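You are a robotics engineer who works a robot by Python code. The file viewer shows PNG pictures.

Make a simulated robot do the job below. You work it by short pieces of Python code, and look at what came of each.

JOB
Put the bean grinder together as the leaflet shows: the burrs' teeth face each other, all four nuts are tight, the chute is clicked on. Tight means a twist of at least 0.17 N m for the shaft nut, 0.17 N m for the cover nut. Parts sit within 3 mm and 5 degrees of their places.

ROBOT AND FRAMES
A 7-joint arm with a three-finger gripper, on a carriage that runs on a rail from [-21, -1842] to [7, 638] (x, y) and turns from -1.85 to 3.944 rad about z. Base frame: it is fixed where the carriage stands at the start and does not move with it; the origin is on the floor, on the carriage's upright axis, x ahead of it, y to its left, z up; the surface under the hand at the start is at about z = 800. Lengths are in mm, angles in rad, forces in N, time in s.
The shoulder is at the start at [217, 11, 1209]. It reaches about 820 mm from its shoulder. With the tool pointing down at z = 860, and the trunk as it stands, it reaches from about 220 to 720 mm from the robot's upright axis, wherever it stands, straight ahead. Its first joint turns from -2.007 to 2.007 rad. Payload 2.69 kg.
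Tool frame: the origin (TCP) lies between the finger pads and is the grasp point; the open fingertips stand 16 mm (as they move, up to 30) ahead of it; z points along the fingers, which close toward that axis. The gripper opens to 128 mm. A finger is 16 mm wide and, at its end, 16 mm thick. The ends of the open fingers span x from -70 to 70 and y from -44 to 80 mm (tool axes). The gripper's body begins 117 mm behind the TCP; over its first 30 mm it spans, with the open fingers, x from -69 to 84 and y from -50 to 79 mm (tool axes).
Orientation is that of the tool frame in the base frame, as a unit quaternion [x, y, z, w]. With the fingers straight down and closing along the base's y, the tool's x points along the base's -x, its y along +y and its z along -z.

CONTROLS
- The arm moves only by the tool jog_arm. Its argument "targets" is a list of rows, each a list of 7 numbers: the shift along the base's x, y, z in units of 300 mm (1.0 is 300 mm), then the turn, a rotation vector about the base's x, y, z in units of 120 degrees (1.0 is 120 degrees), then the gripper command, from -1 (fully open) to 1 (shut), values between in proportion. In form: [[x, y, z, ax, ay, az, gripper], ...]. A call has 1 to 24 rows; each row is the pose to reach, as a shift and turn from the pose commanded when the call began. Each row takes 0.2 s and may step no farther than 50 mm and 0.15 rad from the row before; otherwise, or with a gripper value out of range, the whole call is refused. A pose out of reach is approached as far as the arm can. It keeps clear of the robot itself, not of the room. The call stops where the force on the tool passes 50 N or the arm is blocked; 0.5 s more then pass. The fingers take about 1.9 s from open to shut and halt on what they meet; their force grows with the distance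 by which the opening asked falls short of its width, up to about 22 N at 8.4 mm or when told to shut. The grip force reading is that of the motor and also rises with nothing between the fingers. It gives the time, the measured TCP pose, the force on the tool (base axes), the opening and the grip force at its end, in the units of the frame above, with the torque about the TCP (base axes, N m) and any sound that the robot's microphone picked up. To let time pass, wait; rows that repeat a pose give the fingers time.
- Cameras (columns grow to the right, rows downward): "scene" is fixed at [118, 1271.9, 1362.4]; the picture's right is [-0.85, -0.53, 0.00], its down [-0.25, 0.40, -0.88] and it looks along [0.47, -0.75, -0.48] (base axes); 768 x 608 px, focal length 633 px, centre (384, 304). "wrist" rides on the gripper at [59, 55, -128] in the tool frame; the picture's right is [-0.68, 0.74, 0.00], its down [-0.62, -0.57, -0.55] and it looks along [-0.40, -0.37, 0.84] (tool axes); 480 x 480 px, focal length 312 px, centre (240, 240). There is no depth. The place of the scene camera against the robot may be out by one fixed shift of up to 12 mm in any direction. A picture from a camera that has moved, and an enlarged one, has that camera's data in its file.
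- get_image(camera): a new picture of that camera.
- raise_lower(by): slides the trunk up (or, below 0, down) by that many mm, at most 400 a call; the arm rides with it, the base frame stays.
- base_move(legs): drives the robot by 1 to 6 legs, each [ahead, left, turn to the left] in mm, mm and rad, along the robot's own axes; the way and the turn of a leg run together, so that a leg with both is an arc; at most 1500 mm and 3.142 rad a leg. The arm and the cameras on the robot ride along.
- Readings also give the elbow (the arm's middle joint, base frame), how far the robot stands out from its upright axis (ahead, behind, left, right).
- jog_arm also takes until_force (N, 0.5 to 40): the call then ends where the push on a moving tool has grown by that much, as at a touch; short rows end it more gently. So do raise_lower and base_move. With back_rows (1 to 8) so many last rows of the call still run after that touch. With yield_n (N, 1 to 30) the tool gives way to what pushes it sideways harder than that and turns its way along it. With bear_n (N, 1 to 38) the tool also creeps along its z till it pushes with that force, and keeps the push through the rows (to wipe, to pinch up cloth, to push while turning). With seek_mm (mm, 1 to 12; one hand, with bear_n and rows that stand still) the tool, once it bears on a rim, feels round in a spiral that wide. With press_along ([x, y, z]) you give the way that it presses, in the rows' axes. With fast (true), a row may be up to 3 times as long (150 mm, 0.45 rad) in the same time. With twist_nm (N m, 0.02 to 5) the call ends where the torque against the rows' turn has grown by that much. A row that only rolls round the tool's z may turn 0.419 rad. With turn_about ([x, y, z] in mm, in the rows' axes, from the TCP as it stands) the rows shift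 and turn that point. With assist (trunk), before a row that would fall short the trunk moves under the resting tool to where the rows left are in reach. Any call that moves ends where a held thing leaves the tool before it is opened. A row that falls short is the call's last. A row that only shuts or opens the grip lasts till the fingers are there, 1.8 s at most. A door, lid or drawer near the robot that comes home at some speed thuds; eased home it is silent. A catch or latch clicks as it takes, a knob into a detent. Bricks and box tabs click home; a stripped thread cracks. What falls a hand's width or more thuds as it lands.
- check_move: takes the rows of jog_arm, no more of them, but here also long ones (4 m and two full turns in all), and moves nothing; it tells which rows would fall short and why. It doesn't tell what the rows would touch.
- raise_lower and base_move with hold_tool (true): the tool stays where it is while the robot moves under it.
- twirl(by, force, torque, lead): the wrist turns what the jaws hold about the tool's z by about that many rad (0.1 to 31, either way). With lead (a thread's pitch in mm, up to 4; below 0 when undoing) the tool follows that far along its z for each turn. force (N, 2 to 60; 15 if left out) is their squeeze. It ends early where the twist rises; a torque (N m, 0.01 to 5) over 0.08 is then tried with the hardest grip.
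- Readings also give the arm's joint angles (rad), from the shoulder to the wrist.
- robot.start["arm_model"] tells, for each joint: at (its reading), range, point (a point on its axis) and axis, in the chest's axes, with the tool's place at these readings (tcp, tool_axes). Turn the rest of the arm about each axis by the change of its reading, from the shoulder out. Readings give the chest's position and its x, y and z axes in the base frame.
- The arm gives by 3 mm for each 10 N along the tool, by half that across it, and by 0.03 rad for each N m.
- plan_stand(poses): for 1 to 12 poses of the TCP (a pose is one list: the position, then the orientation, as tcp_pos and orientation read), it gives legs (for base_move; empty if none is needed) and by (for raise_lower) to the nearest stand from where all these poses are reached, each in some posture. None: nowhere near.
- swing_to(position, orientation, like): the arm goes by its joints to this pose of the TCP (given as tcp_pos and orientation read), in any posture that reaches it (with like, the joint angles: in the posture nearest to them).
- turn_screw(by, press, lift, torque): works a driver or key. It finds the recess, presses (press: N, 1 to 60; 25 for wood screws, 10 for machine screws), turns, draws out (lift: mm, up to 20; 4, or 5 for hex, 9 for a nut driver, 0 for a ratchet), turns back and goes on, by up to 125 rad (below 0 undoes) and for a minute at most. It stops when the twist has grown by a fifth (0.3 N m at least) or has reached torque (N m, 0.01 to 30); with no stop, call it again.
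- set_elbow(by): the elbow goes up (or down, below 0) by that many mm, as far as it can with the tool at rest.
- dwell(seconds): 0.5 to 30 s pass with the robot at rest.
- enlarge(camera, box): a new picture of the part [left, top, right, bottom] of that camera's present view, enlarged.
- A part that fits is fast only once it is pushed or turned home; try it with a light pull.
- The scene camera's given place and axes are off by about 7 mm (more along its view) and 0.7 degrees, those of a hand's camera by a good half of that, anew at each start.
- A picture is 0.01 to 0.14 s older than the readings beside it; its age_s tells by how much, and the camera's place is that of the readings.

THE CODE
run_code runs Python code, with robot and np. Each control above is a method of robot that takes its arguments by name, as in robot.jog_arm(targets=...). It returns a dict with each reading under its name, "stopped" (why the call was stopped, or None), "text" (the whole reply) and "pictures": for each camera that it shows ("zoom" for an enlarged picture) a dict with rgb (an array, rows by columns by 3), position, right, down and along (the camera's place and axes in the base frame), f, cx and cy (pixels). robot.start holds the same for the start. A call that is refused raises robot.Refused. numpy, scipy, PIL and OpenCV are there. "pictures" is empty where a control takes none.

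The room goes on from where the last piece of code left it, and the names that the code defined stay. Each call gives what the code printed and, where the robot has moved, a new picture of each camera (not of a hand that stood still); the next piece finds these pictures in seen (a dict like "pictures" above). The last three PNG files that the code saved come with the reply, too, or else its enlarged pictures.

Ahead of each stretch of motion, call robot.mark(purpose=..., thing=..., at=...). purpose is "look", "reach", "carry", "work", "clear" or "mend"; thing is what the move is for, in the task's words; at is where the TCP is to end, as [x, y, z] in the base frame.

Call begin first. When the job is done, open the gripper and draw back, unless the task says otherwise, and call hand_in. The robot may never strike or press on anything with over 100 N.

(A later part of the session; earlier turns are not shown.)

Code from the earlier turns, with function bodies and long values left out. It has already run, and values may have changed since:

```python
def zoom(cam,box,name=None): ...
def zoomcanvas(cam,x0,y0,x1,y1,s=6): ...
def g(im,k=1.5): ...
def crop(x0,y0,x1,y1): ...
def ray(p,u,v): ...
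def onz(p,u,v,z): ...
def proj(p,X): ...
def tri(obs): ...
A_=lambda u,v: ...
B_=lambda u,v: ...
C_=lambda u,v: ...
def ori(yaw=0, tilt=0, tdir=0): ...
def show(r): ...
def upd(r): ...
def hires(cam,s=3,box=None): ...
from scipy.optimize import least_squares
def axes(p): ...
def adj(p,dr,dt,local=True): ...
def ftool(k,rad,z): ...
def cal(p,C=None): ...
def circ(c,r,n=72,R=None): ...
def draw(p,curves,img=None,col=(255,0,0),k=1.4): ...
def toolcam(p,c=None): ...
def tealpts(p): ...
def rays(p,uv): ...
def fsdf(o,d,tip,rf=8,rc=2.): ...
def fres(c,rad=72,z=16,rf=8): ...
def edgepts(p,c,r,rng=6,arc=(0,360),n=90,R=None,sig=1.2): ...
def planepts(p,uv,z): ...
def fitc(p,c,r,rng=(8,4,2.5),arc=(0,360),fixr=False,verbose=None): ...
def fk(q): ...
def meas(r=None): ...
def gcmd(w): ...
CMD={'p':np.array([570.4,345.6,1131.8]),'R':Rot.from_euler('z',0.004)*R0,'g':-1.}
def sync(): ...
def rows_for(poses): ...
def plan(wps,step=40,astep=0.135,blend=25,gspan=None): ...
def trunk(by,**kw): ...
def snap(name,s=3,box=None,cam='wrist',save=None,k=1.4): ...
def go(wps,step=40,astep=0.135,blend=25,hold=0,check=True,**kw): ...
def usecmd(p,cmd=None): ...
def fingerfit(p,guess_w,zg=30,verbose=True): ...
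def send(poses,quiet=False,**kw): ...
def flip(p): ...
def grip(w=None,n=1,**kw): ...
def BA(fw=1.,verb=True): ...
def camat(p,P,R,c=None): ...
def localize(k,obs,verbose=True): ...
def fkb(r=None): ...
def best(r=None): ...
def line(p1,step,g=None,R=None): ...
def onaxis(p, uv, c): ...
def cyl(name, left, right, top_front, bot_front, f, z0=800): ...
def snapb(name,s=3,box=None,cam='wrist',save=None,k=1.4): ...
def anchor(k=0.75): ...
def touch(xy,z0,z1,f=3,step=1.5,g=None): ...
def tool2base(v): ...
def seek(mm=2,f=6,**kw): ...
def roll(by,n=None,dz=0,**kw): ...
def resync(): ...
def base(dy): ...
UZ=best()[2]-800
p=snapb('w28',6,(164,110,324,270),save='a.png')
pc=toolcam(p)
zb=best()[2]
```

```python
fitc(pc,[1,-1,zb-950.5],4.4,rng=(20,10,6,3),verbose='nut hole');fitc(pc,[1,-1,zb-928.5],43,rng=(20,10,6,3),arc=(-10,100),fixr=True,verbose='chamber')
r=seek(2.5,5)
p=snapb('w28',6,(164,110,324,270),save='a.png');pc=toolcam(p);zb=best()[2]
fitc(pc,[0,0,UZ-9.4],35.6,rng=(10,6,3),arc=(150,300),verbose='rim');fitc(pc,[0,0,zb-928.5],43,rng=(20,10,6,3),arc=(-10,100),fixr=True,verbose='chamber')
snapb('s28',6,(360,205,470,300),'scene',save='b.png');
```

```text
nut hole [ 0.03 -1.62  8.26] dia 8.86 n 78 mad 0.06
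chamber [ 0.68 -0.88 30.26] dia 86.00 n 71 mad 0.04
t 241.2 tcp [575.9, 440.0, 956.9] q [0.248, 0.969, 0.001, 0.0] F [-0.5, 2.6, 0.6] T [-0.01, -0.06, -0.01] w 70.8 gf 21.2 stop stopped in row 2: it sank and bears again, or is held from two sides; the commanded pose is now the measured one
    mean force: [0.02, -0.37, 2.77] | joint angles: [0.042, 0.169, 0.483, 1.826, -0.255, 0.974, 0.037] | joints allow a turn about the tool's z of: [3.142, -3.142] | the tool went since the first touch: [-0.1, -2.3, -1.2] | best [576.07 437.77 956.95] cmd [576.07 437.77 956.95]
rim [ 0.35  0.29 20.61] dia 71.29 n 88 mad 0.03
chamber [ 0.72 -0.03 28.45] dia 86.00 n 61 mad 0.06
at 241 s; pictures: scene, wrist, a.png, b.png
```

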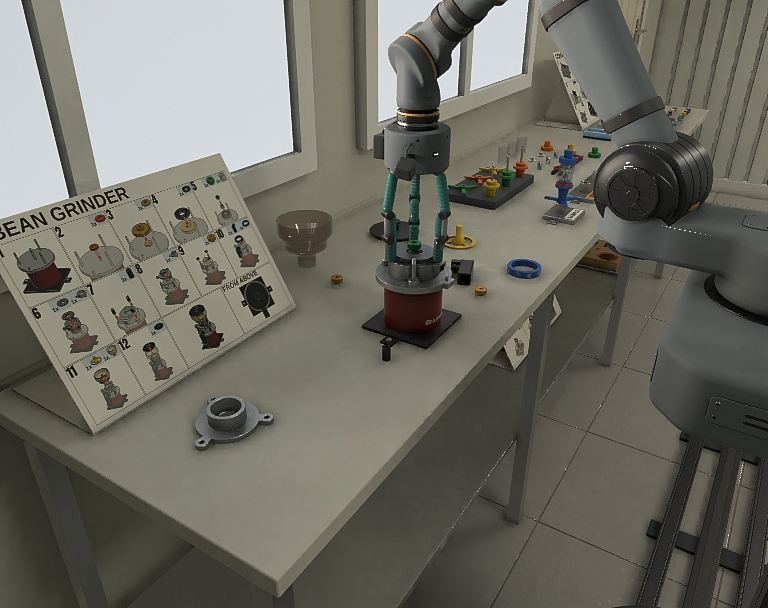

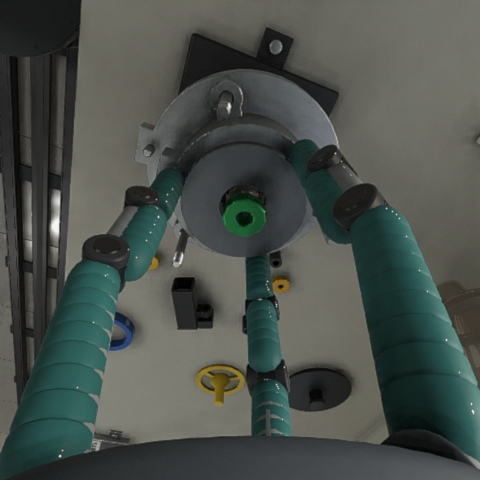

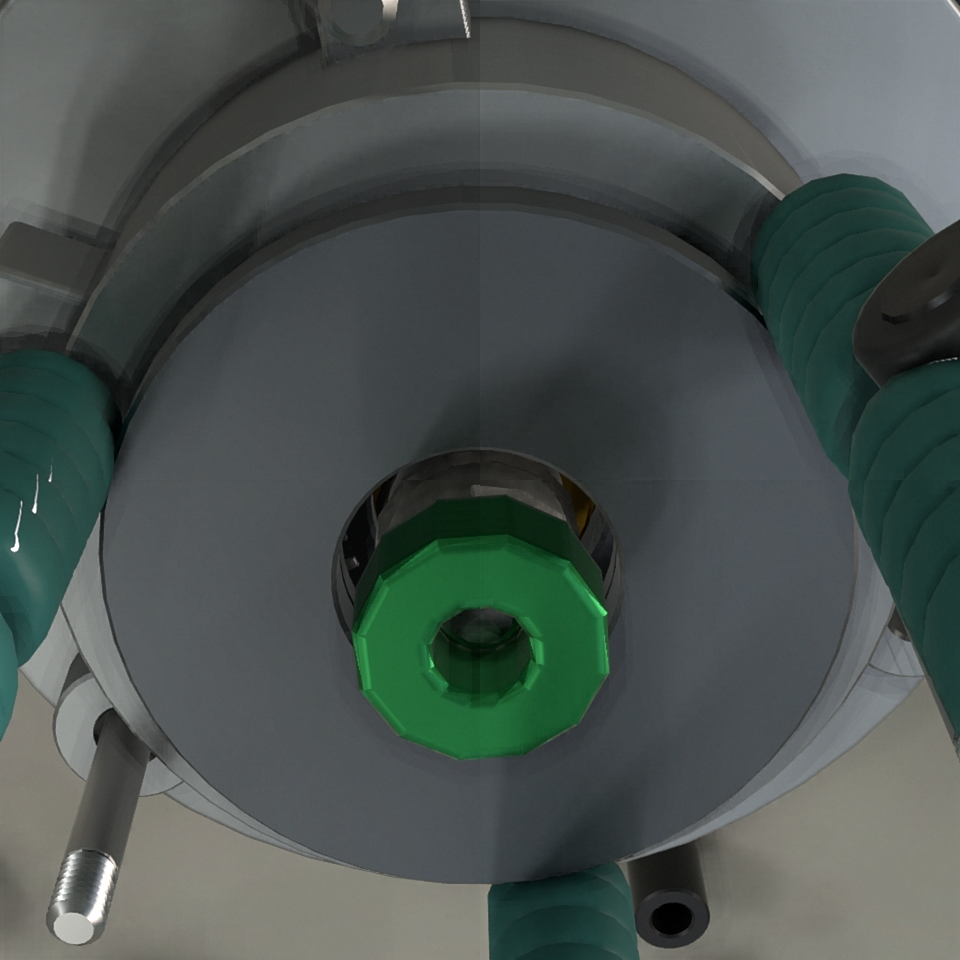

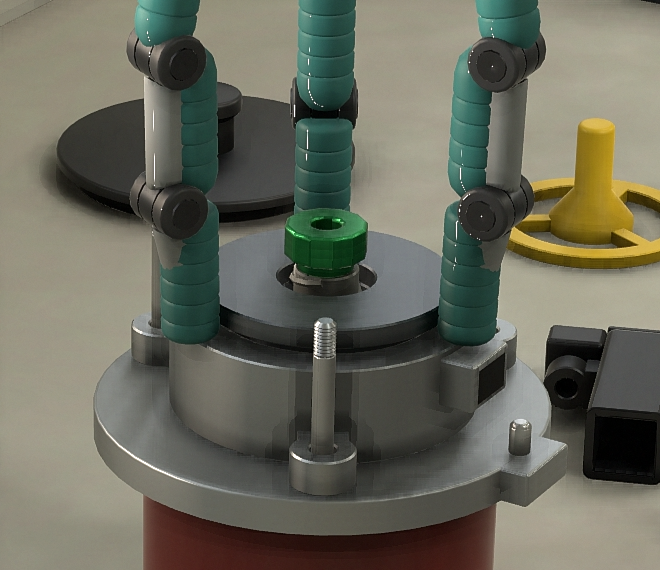

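```python
robot.mark(purpose='clear',thing='upper burr',at=[576,439,995])
r=send([(CMD['p']+[0,0,0.3],CMD['R'],gcmd(80))]*2,quiet=True)
r=go([((576,438.5,994),ori(-28),gcmd(78))],quiet=True)
robot.mark(purpose='reach',thing='spacer',at=[553.5,561.2,842])
r=go([((560,545,994),ori(10),gcmd(40)),((553.5,561.2,940),ori(30),gcmd(28)),((553.5,561.2,872),)],blend=25)
p=snapb('w29',3,save='a.png');pc=cal(p)
c,rr=fitc(pc,[553.5,561.2,822.5],7,rng=(14,8,3),arc=(270,430),verbose='spacer');fitc(pc,c,3.6,rng=(6,3),verbose='hole');
snapb('s29',6,(360,225,470,300),'scene',save='b.png');
```

```text
t 245.4 tcp [552.0, 562.7, 870.4] q [-0.258, 0.966, -0.002, -0.001] F [0.0, -0.5, 0.7] T [0.01, 0.04, 0.0] w 27.7 gf 0.0 stop None
    joint angles: [-0.03, -0.084, 0.621, 2.053, -0.143, 0.545, -0.534] | joints allow a turn about the tool's z of: [3.84, -2.618] | best [552.19 560.5  870.59] cmd [553.5 561.2 872. ]
spacer [553.6  561.58 822.5 ] dia 13.82 n 90 mad 0.01
hole [553.58 561.38 822.5 ] dia 7.87 n 88 mad 0.20
at 245 s; pictures: scene, wrist, a.png, b.png
```

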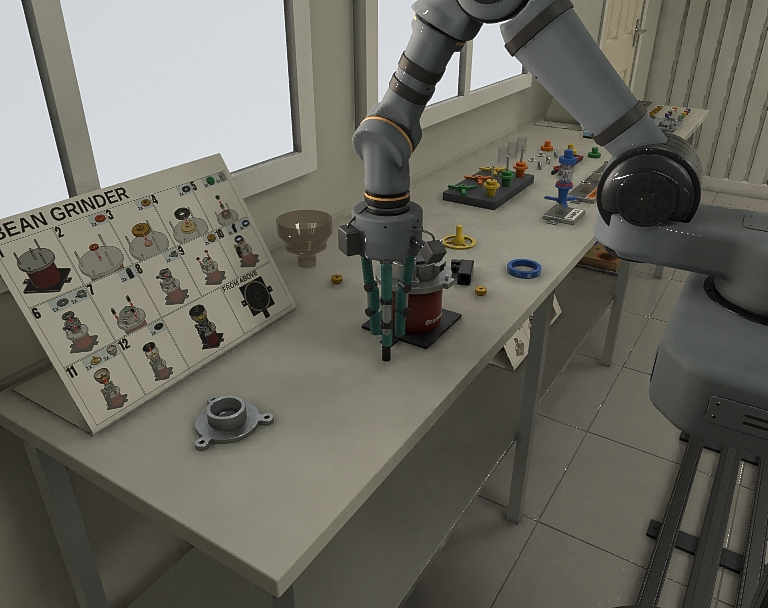

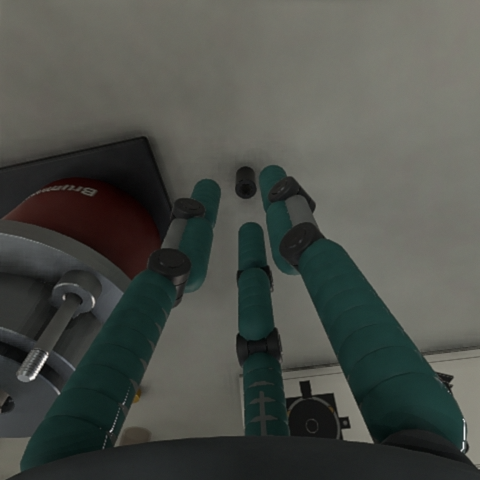

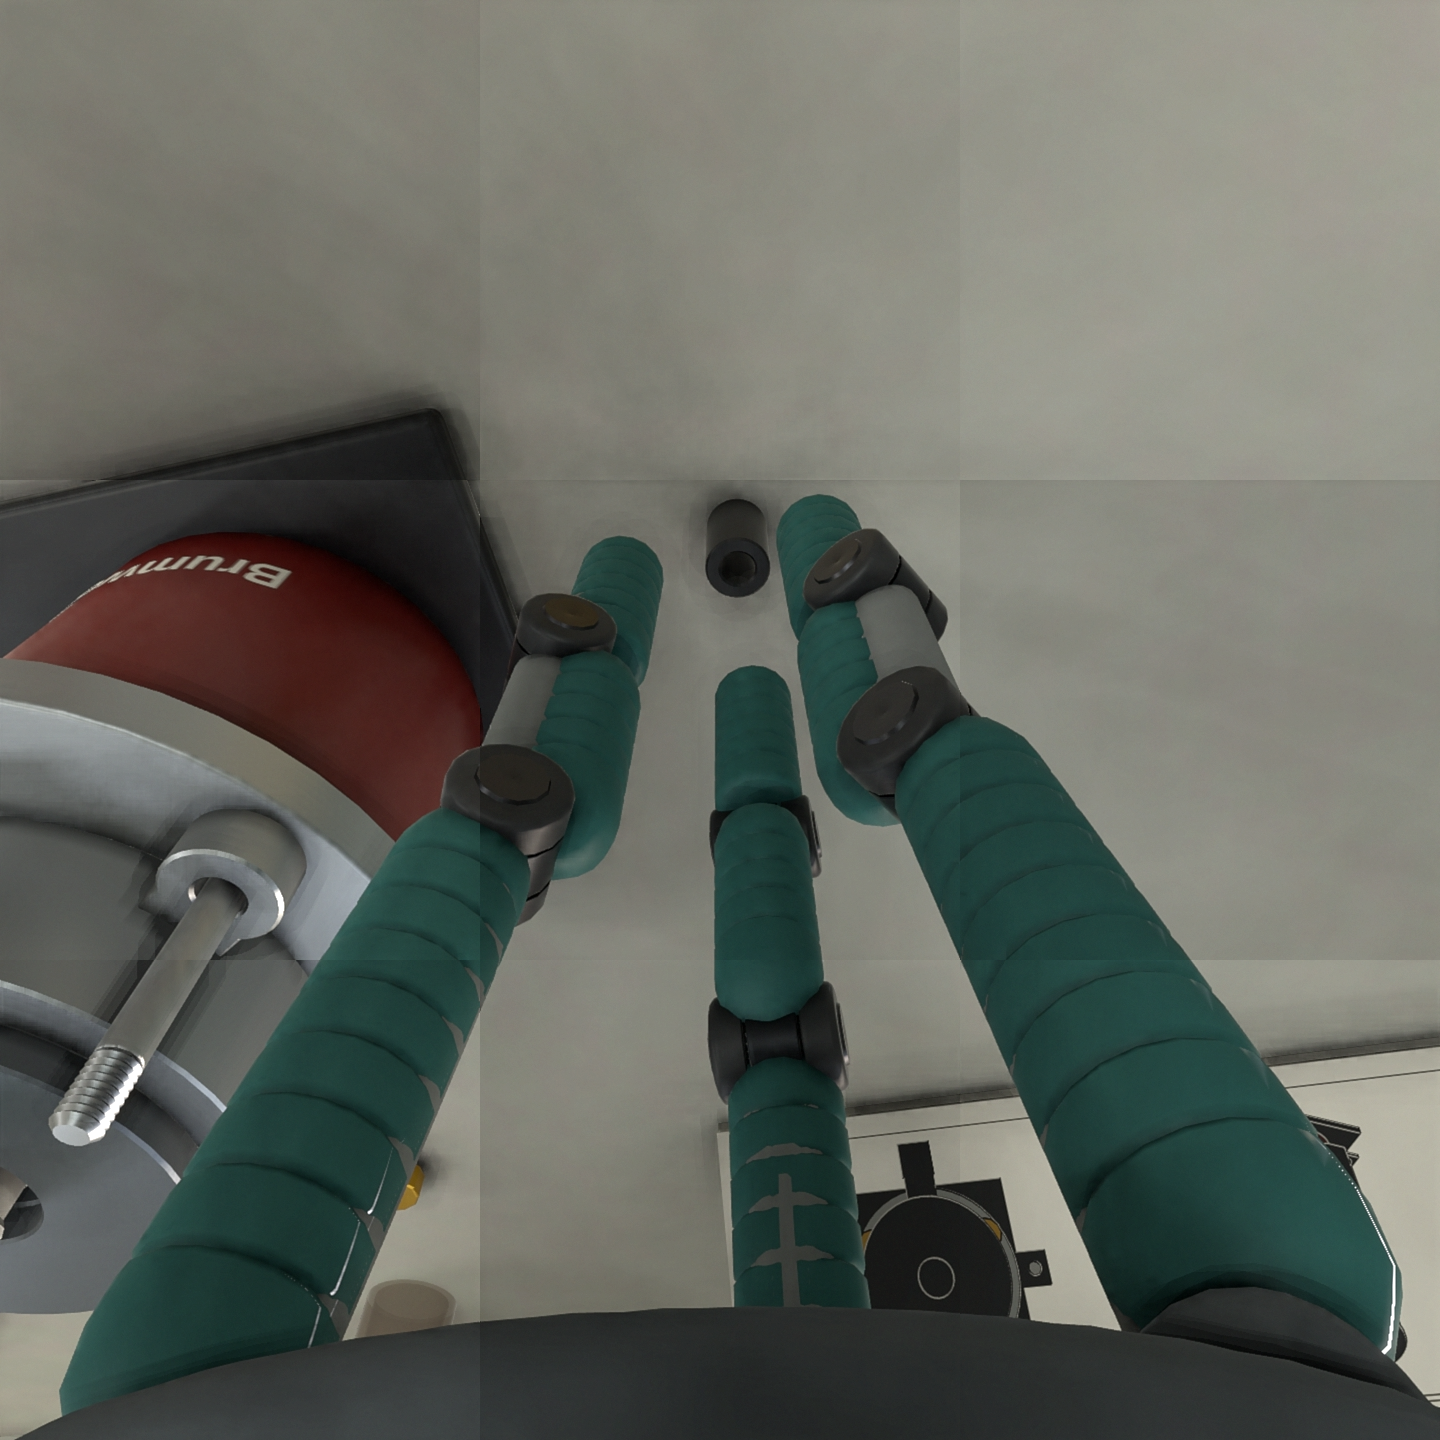

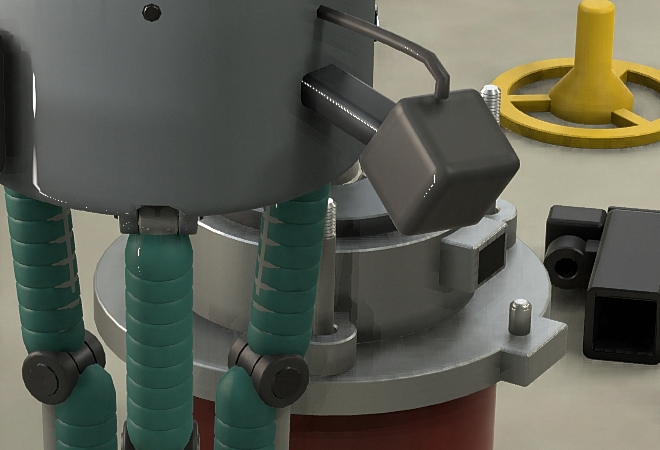

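```python
STUD={0:np.array([628.3,438.4]),120:np.array([549.6,485.3]),240:np.array([548.3,394.0])}
r=go([((553.8,561.8,840),None,gcmd(25))],step=14)
r=grip();SZ=best()[2]-800
robot.mark(purpose='carry',thing='spacer',at=[*STUD[120],958])
r=go([((553.8,561.8,1008),),((*STUD[120],1008),),((*STUD[120],1003),)],step=35,blend=25,quiet=True)
r=go([((*STUD[120],993),)],step=6)
p=snapb('w30',6,(164,130,324,290),save='a.png',k=1.8);snapb('s30',6,(360,205,470,300),'scene',save='b.png');
```

```text
t 246.4 tcp [553.3, 563.0, 839.6] q [-0.258, 0.966, -0.002, -0.001] F [0.8, 0.2, -0.7] T [0.0, 0.02, 0.0] w 25.5 gf 0.0 stop None
    joint angles: [-0.033, -0.08, 0.716, 2.049, -0.117, 0.44, -0.504] | joints allow a turn about the tool's z of: [3.84, -2.618] | best [553.39 560.71 839.58] cmd [553.8 561.8 840. ]
t 247.1 tcp [553.2, 563.0, 839.7] q [-0.258, 0.966, -0.002, -0.001] F [0.6, -0.2, 0.4] T [0.04, 0.0, -0.04] w 13.2 gf 21.6 stop None
    mean force: [0.33, 0.07, 0.17] | joint angles: [-0.033, -0.08, 0.714, 2.051, -0.117, 0.438, -0.504] | joints allow a turn about the tool's z of: [3.84, -2.618] | best [553.43 560.74 839.82] cmd [553.8 561.8 840. ]
t 250.0 tcp [549.3, 485.0, 993.1] q [-0.257, 0.966, -0.002, -0.001] F [-0.5, 0.0, 0.6] T [0.01, 0.01, -0.02] w 13.2 gf 21.8 stop None
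    joint angles: [0.122, -0.073, 0.323, 1.92, -0.286, 1.052, -0.841] | joints allow a turn about the tool's z of: [4.189, -2.269] | best [550.02 482.73 993.17] cmd [549.6 485.3 993. ]
at 250 s; pictures: scene, wrist, a.png, b.png
```

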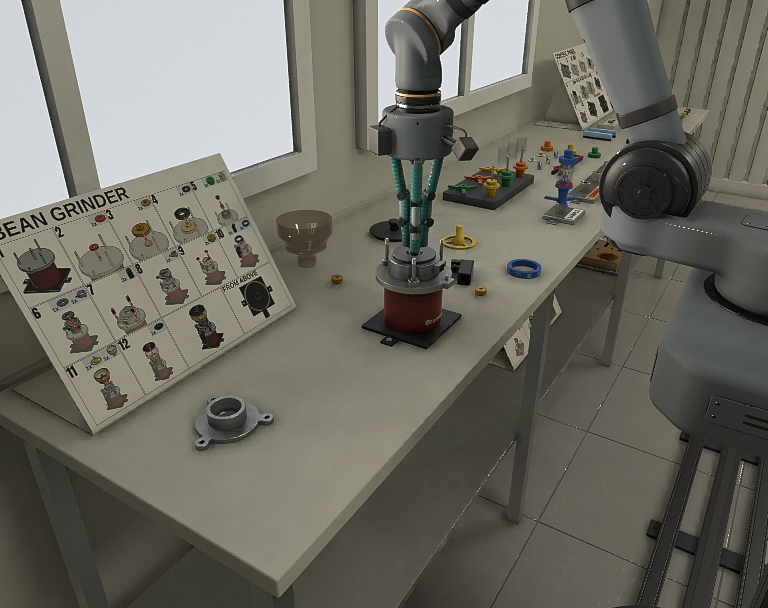

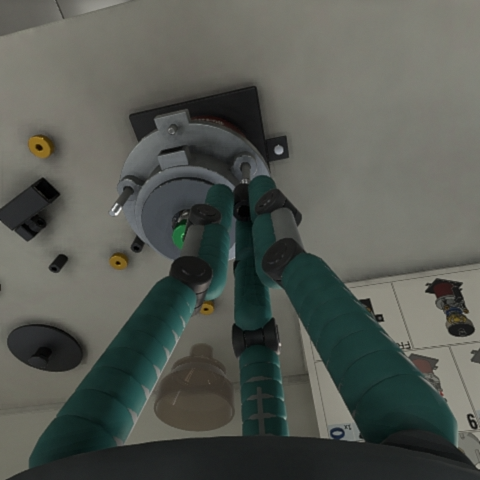

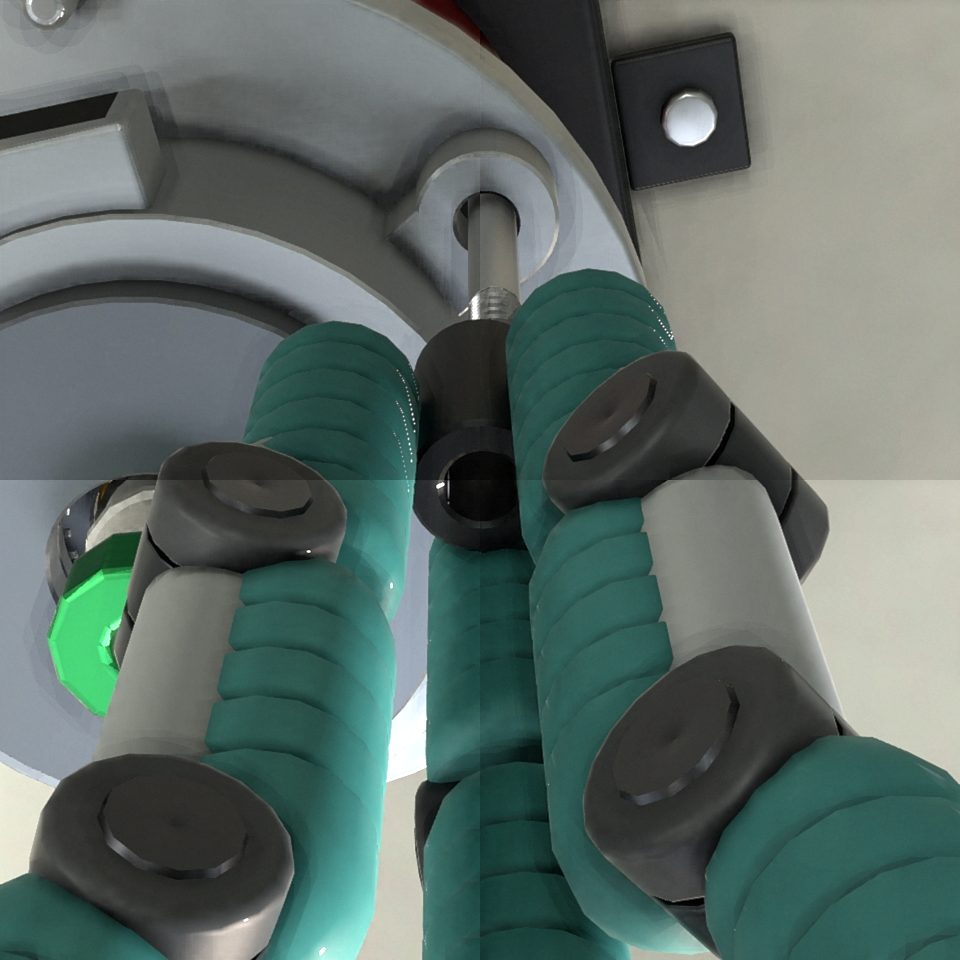

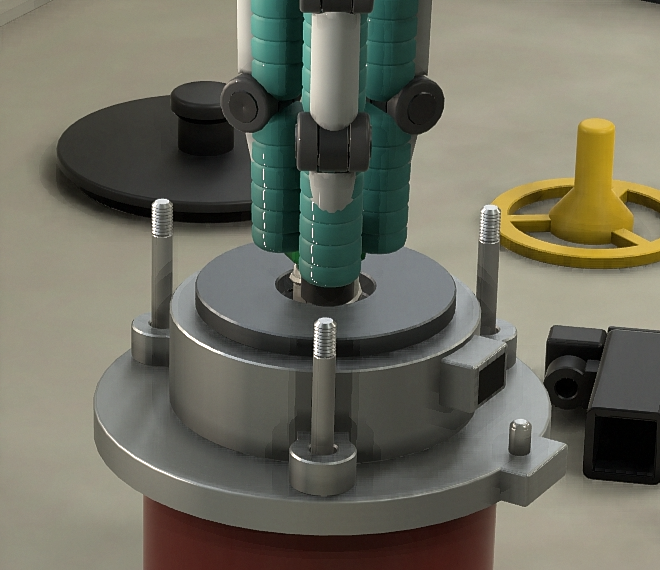

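```python
pc=toolcam(p);zb=best()[2]
def cyl_from(pc,uc,vtop,z,r):
    # centre of a circle at tool height z whose picture has its middle at column uc and its top at row vtop
    f=lambda x:(lambda q:[(q[:,0].min()+q[:,0].max())/2-uc,q[:,1].min()-vtop])(proj(pc,circ([x[0],x[1],z],r,180)))
    return least_squares(f,[0.1,0.1]).x
st=cyl_from(pc,494,287,zb-938.3,3);print('stud',st)
sb,_=fitc(pc,[0,0,SZ],7,rng=(10,5,3),arc=(10,100),fixr=True,verbose='spacer bottom');fitc(pc,[0,0,SZ-22.5],7,rng=(10,5,3),arc=(170,280),fixr=True,verbose='spacer top')
print(tool2base(st-sb[:2]),STUD[120]-best()[:2])
```

```text
stud [-0.62  1.99]
spacer bottom [-0.51  0.03 39.82] dia 14.00 n 59 mad 0.02
spacer top [-0.61  0.02 17.32] dia 14.00 n 76 mad 0.05
[-0.88  1.76  0.  ] [-0.42  2.57]
at 250 s; pictures: none, as the robot has not moved
```

```python
def nudge(d,dz=-2):
    d=np.array(d[:2],float);e=(best()-CMD['p'])[:2];c=d.copy()
    if abs(d[1])>0.5: c[1]=np.sign(d[1])*max(0.4,abs(d[1])-1.1)
    b0=best();r=send(line(CMD['p']+[c[0],c[1],dz],6),quiet=True);print('nudge wanted',d,'got',best()-b0);return r
def insert(zend,f=4,mm=2,tries=3,tol=1.5):
    r=send(line([*CMD['p'][:2],zend],3.5),until_force=f)
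    for i in range(tries):
        if best()[2]<zend+tol:break
        z0=best()[2];r=seek(mm,5)
        if best()[2]>z0-2:break
    return r
nudge(tool2base(st-sb[:2]),-3)
robot.mark(purpose='work',thing='spacer',at=[*STUD[120],958])
r=insert(958)
snapb('s30',6,(360,205,470,300),'scene',save='b.png');
```

```text
nudge wanted [-0.88  1.76] got [-0.4   1.7  -4.27]
t 252.1 tcp [548.1, 488.1, 976.1] q [-0.258, 0.966, -0.001, -0.001] F [1.5, -1.5, -2.0] T [0.03, -0.04, 0.01] w 13.6 gf 21.8 stop stopped in row 6: the force on the tool changed by as much as was asked; the commanded pose now lies on the row's line, as far along as the tool got
    joint angles: [0.117, -0.072, 0.347, 1.96, -0.264, 0.976, -0.815] | joints allow a turn about the tool's z of: [4.189, -2.269] | best [548.51 485.27 976.78] cmd [548.72 485.96 976.78]
t 265.0 tcp [549.2, 486.5, 956.3] q [-0.262, 0.965, 0.001, 0.002] F [-0.3, 1.9, 1.3] T [0.03, 0.0, -0.01] w 13.6 gf 22.0 stop stopped in row 2: it sank and bears again, or is held from two sides; the commanded pose is now the measured one
    mean force: [2.09, -0.72, 3.4] | joint angles: [0.124, -0.072, 0.389, 1.998, -0.222, 0.876, -0.81] | joints allow a turn about the tool's z of: [4.189, -2.269] | the tool went since the first touch: [0.4, -1.3, 0.2] | best [549.44 484.02 956.37] cmd [549.44 484.02 956.37]
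at 265 s; pictures: scene, wrist, b.png
```

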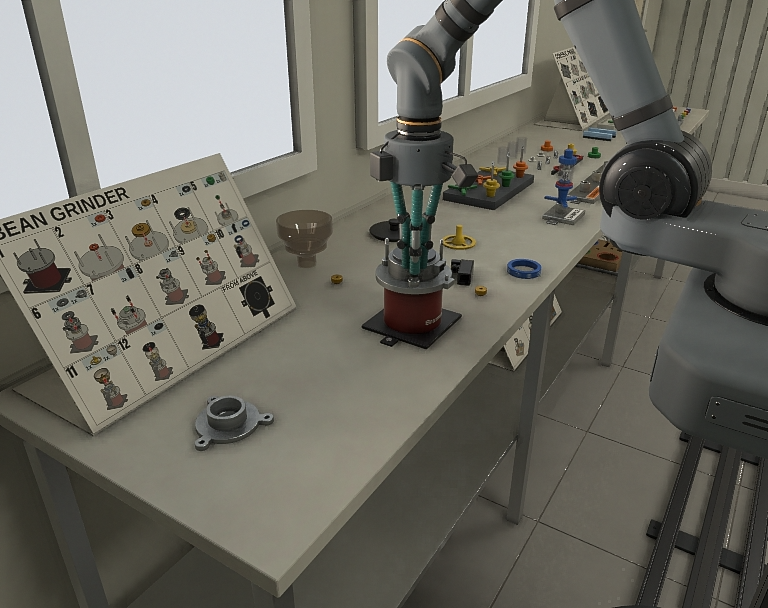

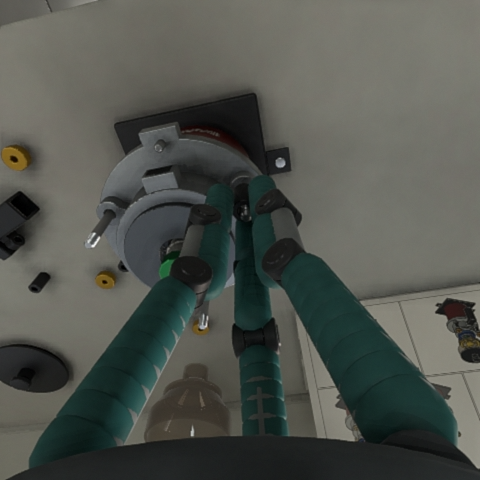

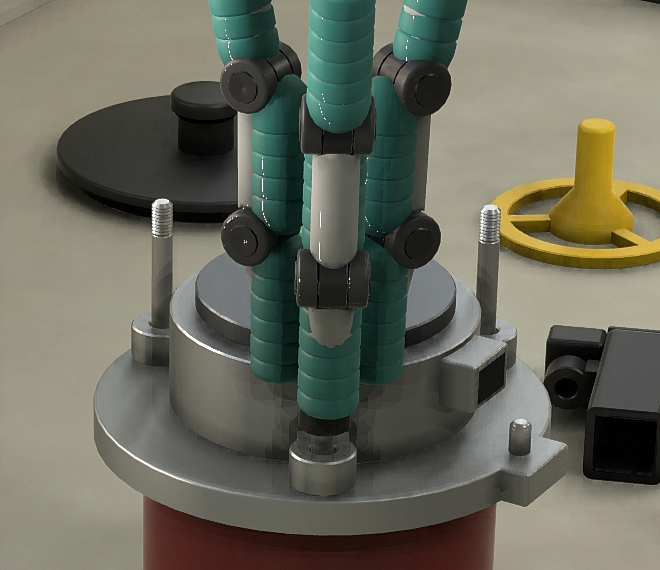

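```python
robot.mark(purpose='clear',thing='spacer',at=[*STUD[120],995])
r=send([(CMD['p']+[0,0,0.6],CMD['R'],gcmd(21))]*3,quiet=True)
r=go([((*CMD['p'][:2],997),ori(30),gcmd(24))],quiet=True)
robot.mark(purpose='reach',thing='spacer',at=[652.4,328.7,840])
r=go([((630,365,1000),None,gcmd(27)),((652.4,328.7,950),),((652.4,328.7,872),)],blend=25)
p=snapb('w31',3,(120,100,380,300),save='a.png');pc=cal(p)
c,rr=fitc(pc,[652.4,328.7,822.5],7,rng=(14,8,3),arc=(270,430),verbose='spacer');
snapb('s31',6,(360,225,470,300),'scene',save='b.png');
```

```text
t 269.2 tcp [651.3, 327.8, 871.4] q [-0.258, 0.966, 0.001, -0.001] F [0.5, 0.1, -0.9] T [-0.04, 0.0, 0.03] w 27.2 gf 0.0 stop None
    joint angles: [0.323, 0.0, 0.949, 1.286, -0.284, 1.063, -1.122] | joints allow a turn about the tool's z of: [4.363, -1.92] | best [651.66 325.09 871.97] cmd [652.4 328.7 872. ]
spacer [652.66 329.68 822.5 ] dia 13.53 n 87 mad 0.05
at 269 s; pictures: scene, wrist, a.png, b.png
```

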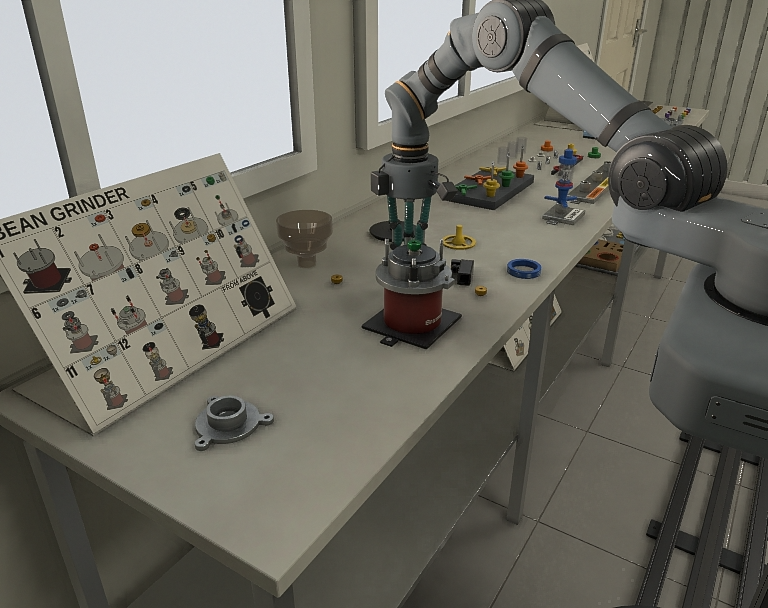

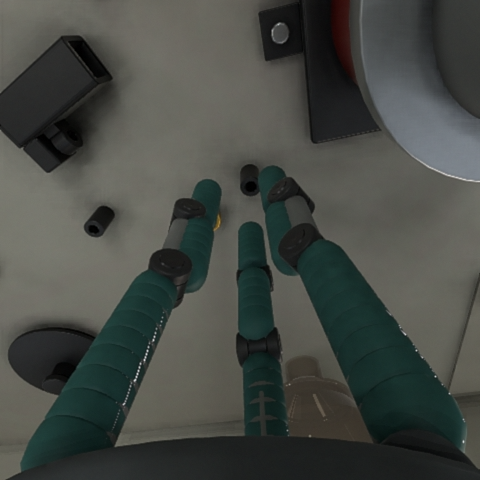

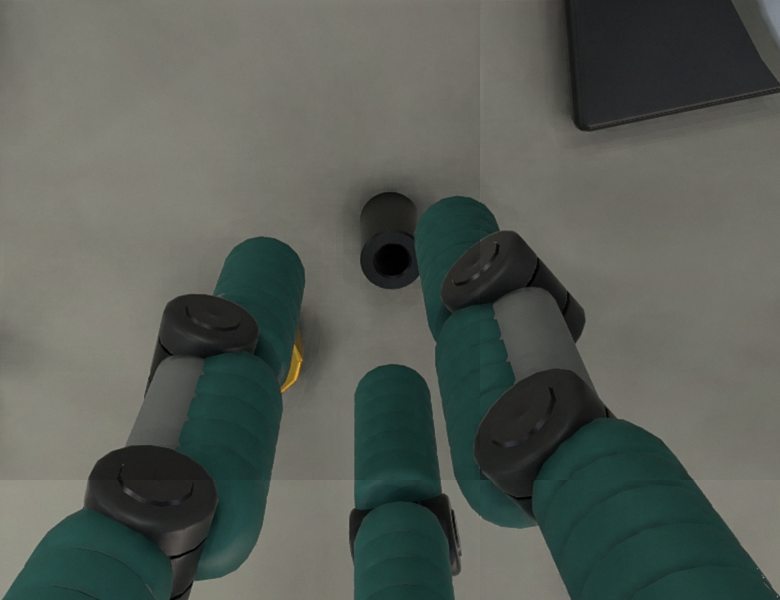

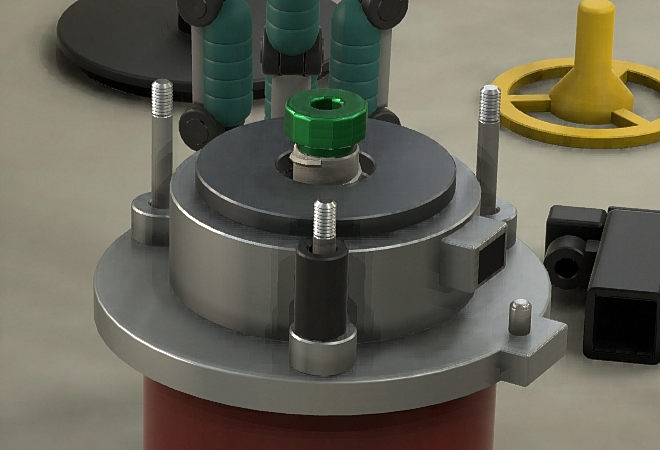

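```python
snapb('ch1',6,(0,20,160,180),save='c.png',k=2.6)
r=go([((653.2,331.7,856),),((653.2,331.7,840),None,gcmd(25))],step=14)
r=grip();SZ=best()[2]-800
robot.mark(purpose='carry',thing='spacer',at=[*STUD[0],958])
r=go([((653.2,331.7,1008),),((*STUD[0],1008),),((*STUD[0],1003),)],step=35,blend=25,quiet=True)
r=go([((*STUD[0],993),)],step=6)
p=snapb('w32',6,(164,130,324,290),save='a.png',k=1.8);snapb('s32',6,(360,205,470,300),'scene',save='b.png');
```

```text
t 270.6 tcp [653.2, 332.5, 840.0] q [-0.257, 0.966, 0.001, -0.002] F [0.7, -0.1, -0.8] T [0.01, 0.02, -0.01] w 24.9 gf 0.0 stop None
    joint angles: [0.312, 0.002, 1.016, 1.292, -0.258, 0.979, -1.087] | joints allow a turn about the tool's z of: [4.363, -1.92] | best [653.   330.38 840.22] cmd [653.2 331.7 840. ]
t 271.4 tcp [651.4, 332.3, 839.5] q [-0.257, 0.966, 0.001, -0.002] F [0.1, 0.6, 0.1] T [-0.03, 0.03, 0.02] w 12.9 gf 21.6 stop None
    mean force: [-0.07, 0.07, -0.42] | joint angles: [0.312, 0.002, 1.016, 1.293, -0.257, 0.976, -1.087] | joints allow a turn about the tool's z of: [4.363, -1.92] | best [652.29 330.25 839.87] cmd [653.2 331.7 840. ]
t 274.8 tcp [627.0, 441.9, 994.0] q [-0.257, 0.966, 0.001, 0.0] F [-0.5, 0.0, -0.4] T [-0.03, 0.0, -0.01] w 13.2 gf 21.4 stop None
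    joint angles: [0.201, -0.079, 0.581, 1.473, -0.354, 1.279, -0.991] | joints allow a turn about the tool's z of: [4.363, -2.094] | best [627.62 439.11 993.65] cmd [628.3 438.4 993. ]
at 275 s; pictures: scene, wrist, c.png, a.png, b.png
```

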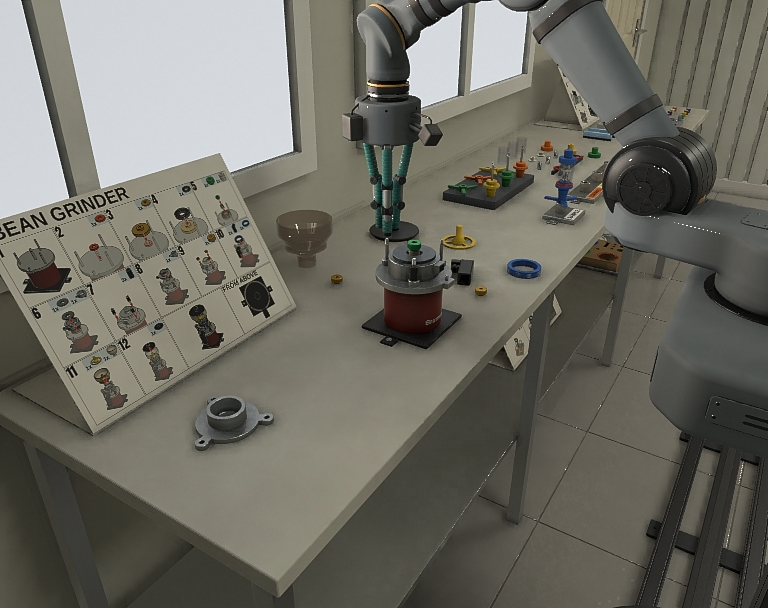

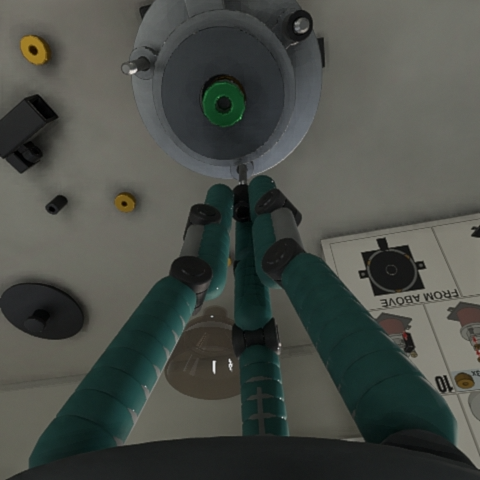

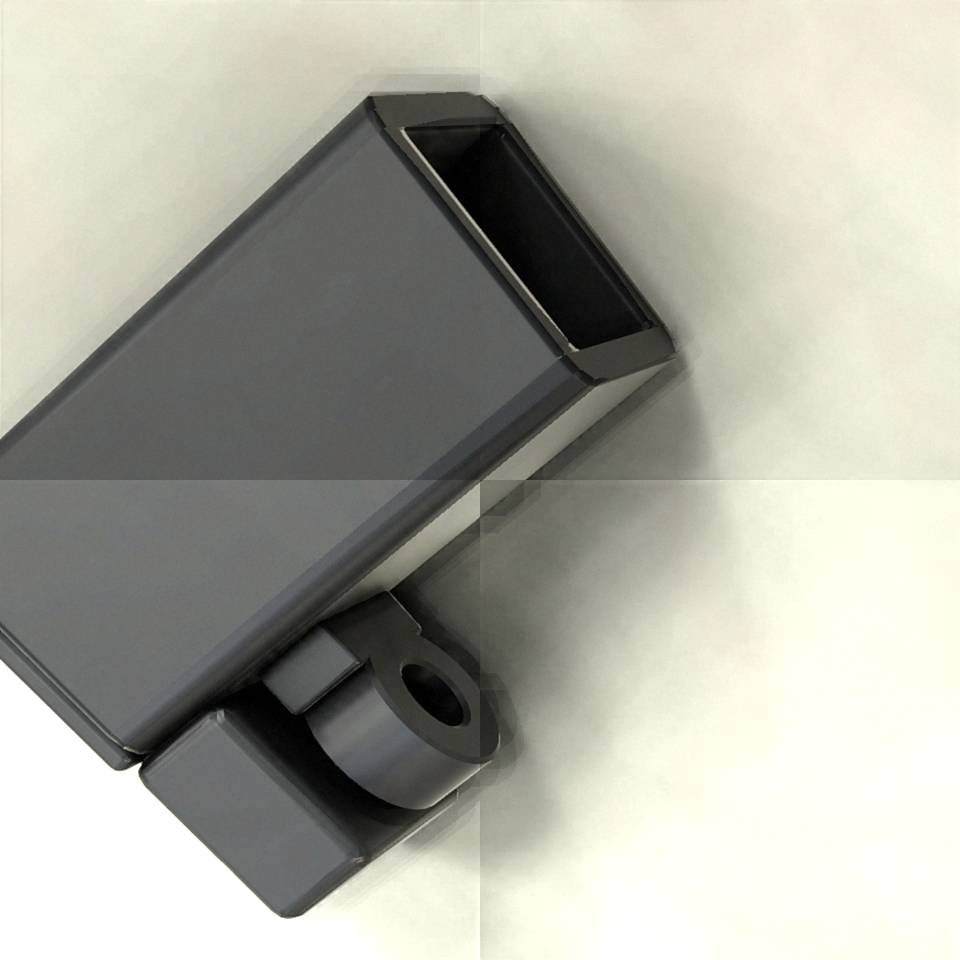

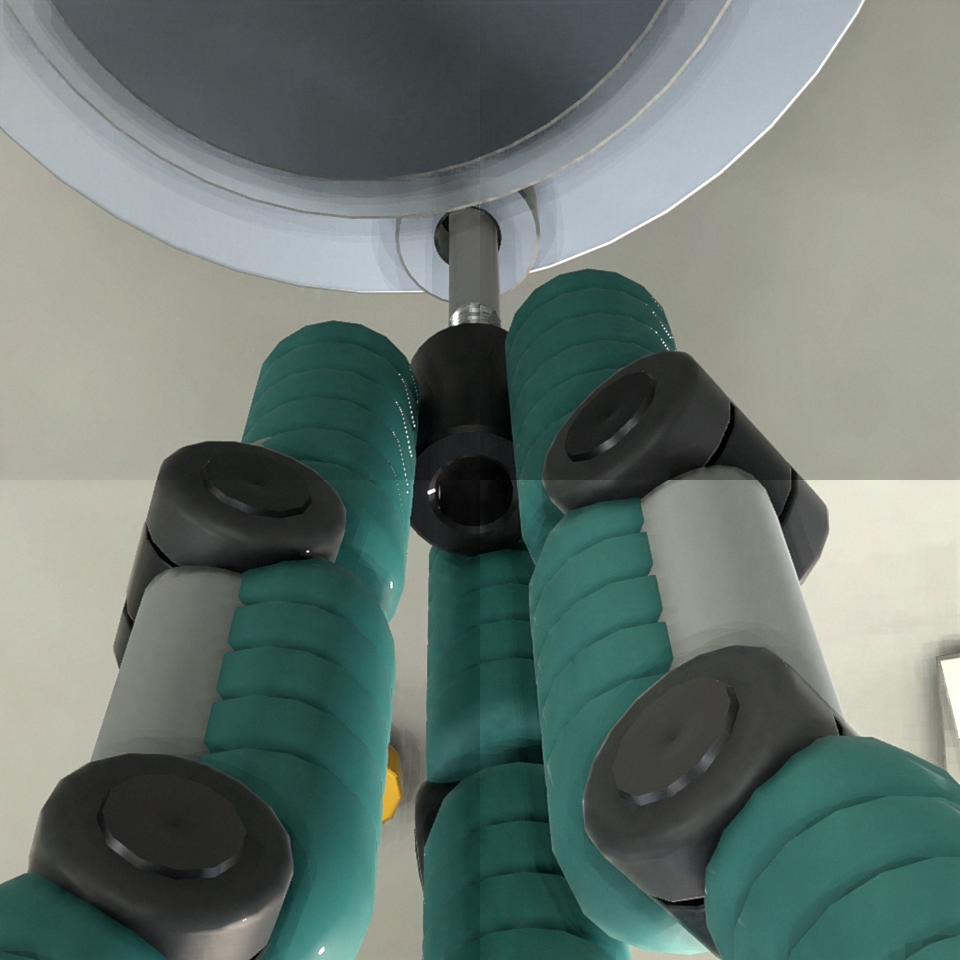

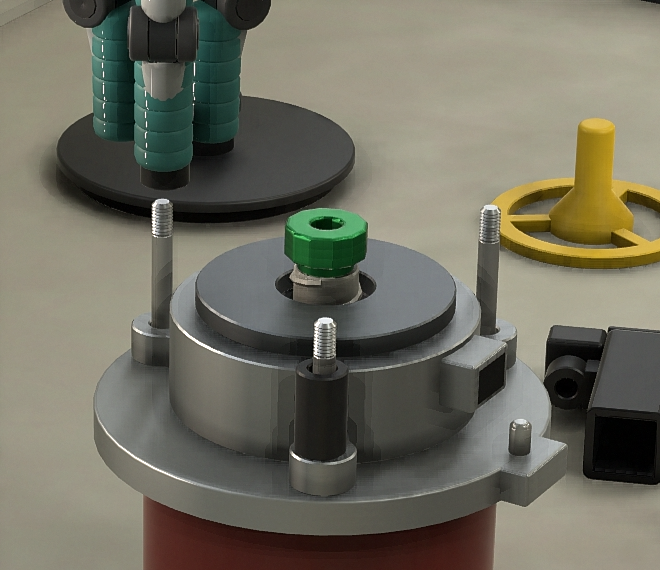

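```python
pc=toolcam(p);zb=best()[2]
st=cyl_from(pc,474.5,303,zb-938.3,3);print('stud',st)
sb,_=fitc(pc,[0,0,SZ],7,rng=(10,5,3),arc=(10,100),fixr=True,verbose='spacer bottom')
d=tool2base(st-sb[:2]);print(d,STUD[0]-best()[:2])
def insert(zend,zstep,f=7,mm=2,tries=4,tol=1.5):
    # zstep: TCP height at which the part's foot is at the step of the stud
    r=send(line([*CMD['p'][:2],zend],3.5),until_force=f)
    for i in range(tries):
        z0=best()[2]
        if z0<zend+tol:break
        if z0<zstep-1.0: r=send(line([*CMD['p'][:2],zend],3.5),until_force=f+3)
        else: r=seek(mm,5)
        if best()[2]>z0-0.7:
            if z0<zstep-1.0: r=seek(mm,5)
            else: break
    return r
nudge(d,-3)
robot.mark(purpose='work',thing='spacer',at=[*STUD[0],958])
r=insert(958,938.3+SZ)
snapb('s32',6,(360,205,470,300),'scene',save='b.png');
```

```text
stud [-0.72 -0.96]
spacer bottom [-0.32 -0.84 39.87] dia 14.00 n 65 mad 0.03
[ 0.41  0.09 -0.  ] [ 0.68 -0.71]
nudge wanted [0.41 0.09] got [ 0.63 -0.4  -3.81]
t 277.1 tcp [627.7, 440.0, 977.5] q [-0.257, 0.966, 0.002, 0.001] F [-0.1, 1.8, 2.6] T [0.04, 0.04, 0.02] w 12.8 gf 22.6 stop stopped in row 6: the force on the tool changed by as much as was asked; the commanded pose now lies on the row's line, as far along as the tool got
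    joint angles: [0.202, -0.077, 0.607, 1.496, -0.332, 1.22, -0.976] | joints allow a turn about the tool's z of: [4.189, -2.094] | best [628.39 437.8  977.69] cmd [628.71 438.49 977.69]
t 284.5 tcp [627.8, 441.9, 956.7] q [-0.257, 0.966, -0.014, -0.004] F [-0.6, 0.0, 0.4] T [0.01, 0.03, 0.06] w 12.8 gf 22.4 stop stopped in row 2: it sank and bears again, or is held from two sides; the commanded pose is now the measured one
    mean force: [-0.45, 0.73, 3.11] | joint angles: [0.18, -0.077, 0.635, 1.539, -0.347, 1.133, -0.901] | joints allow a turn about the tool's z of: [4.189, -2.094] | the tool went since the first touch: [0.1, 2.1, -20.7] | best [628.66 439.84 956.84] cmd [628.66 439.84 956.84]
at 284 s; pictures: scene, wrist, b.png
```

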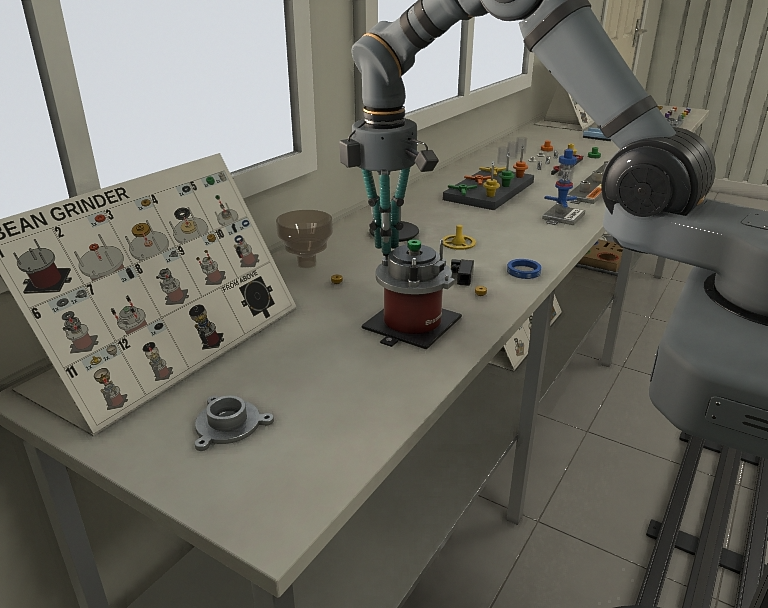

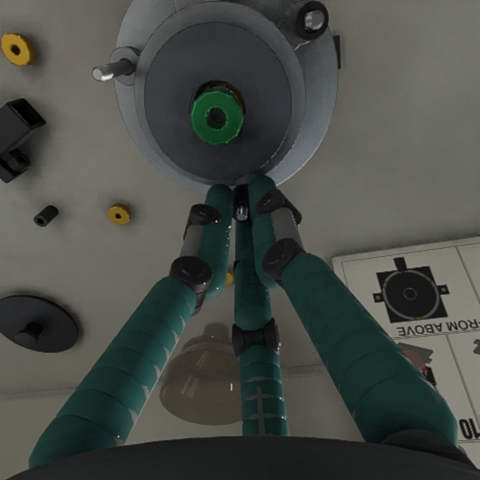

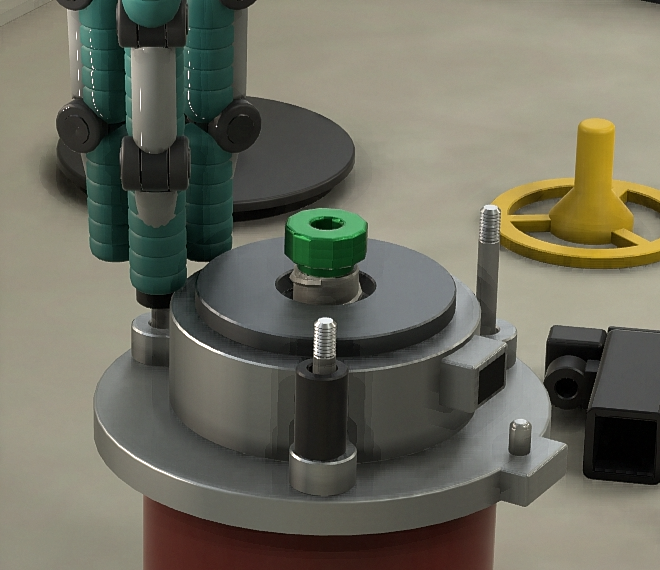

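```python
robot.mark(purpose='clear',thing='spacer',at=[*STUD[0],995])
r=send([(CMD['p']+[0,0,0.6],CMD['R'],gcmd(21))]*3,quiet=True)
r=go([((*STUD[0],994),ori(30),gcmd(24))],quiet=True)
robot.mark(purpose='reach',thing='spacer',at=[659.7,215.7,840])
r=go([((640,370,994),None,gcmd(27)),((659.7,216.7,900),),((659.7,216.7,872),)],blend=20)
p=snapb('w33',3,save='a.png');pc=cal(p)
c,rr=fitc(pc,[659.7,215.7,822.5],7,rng=(14,8,3),arc=(270,430),verbose='spacer');
snapb('s33',6,(360,225,470,300),'scene',save='b.png');
```

```text
t 288.7 tcp [660.5, 219.6, 871.1] q [-0.257, 0.966, 0.0, -0.002] F [0.4, -1.1, -0.5] T [0.01, -0.01, -0.01] w 26.9 gf 0.1 stop None
    joint angles: [0.459, 0.019, 1.187, 0.761, -0.408, 1.421, -1.393] | joints allow a turn about the tool's z of: [4.712, -1.571] | best [660.31 216.82 871.3 ] cmd [659.7 216.7 872. ]
spacer [660.19 215.76 822.5 ] dia 13.77 n 90 mad 0.00
at 289 s; pictures: scene, wrist, a.png, b.png
```

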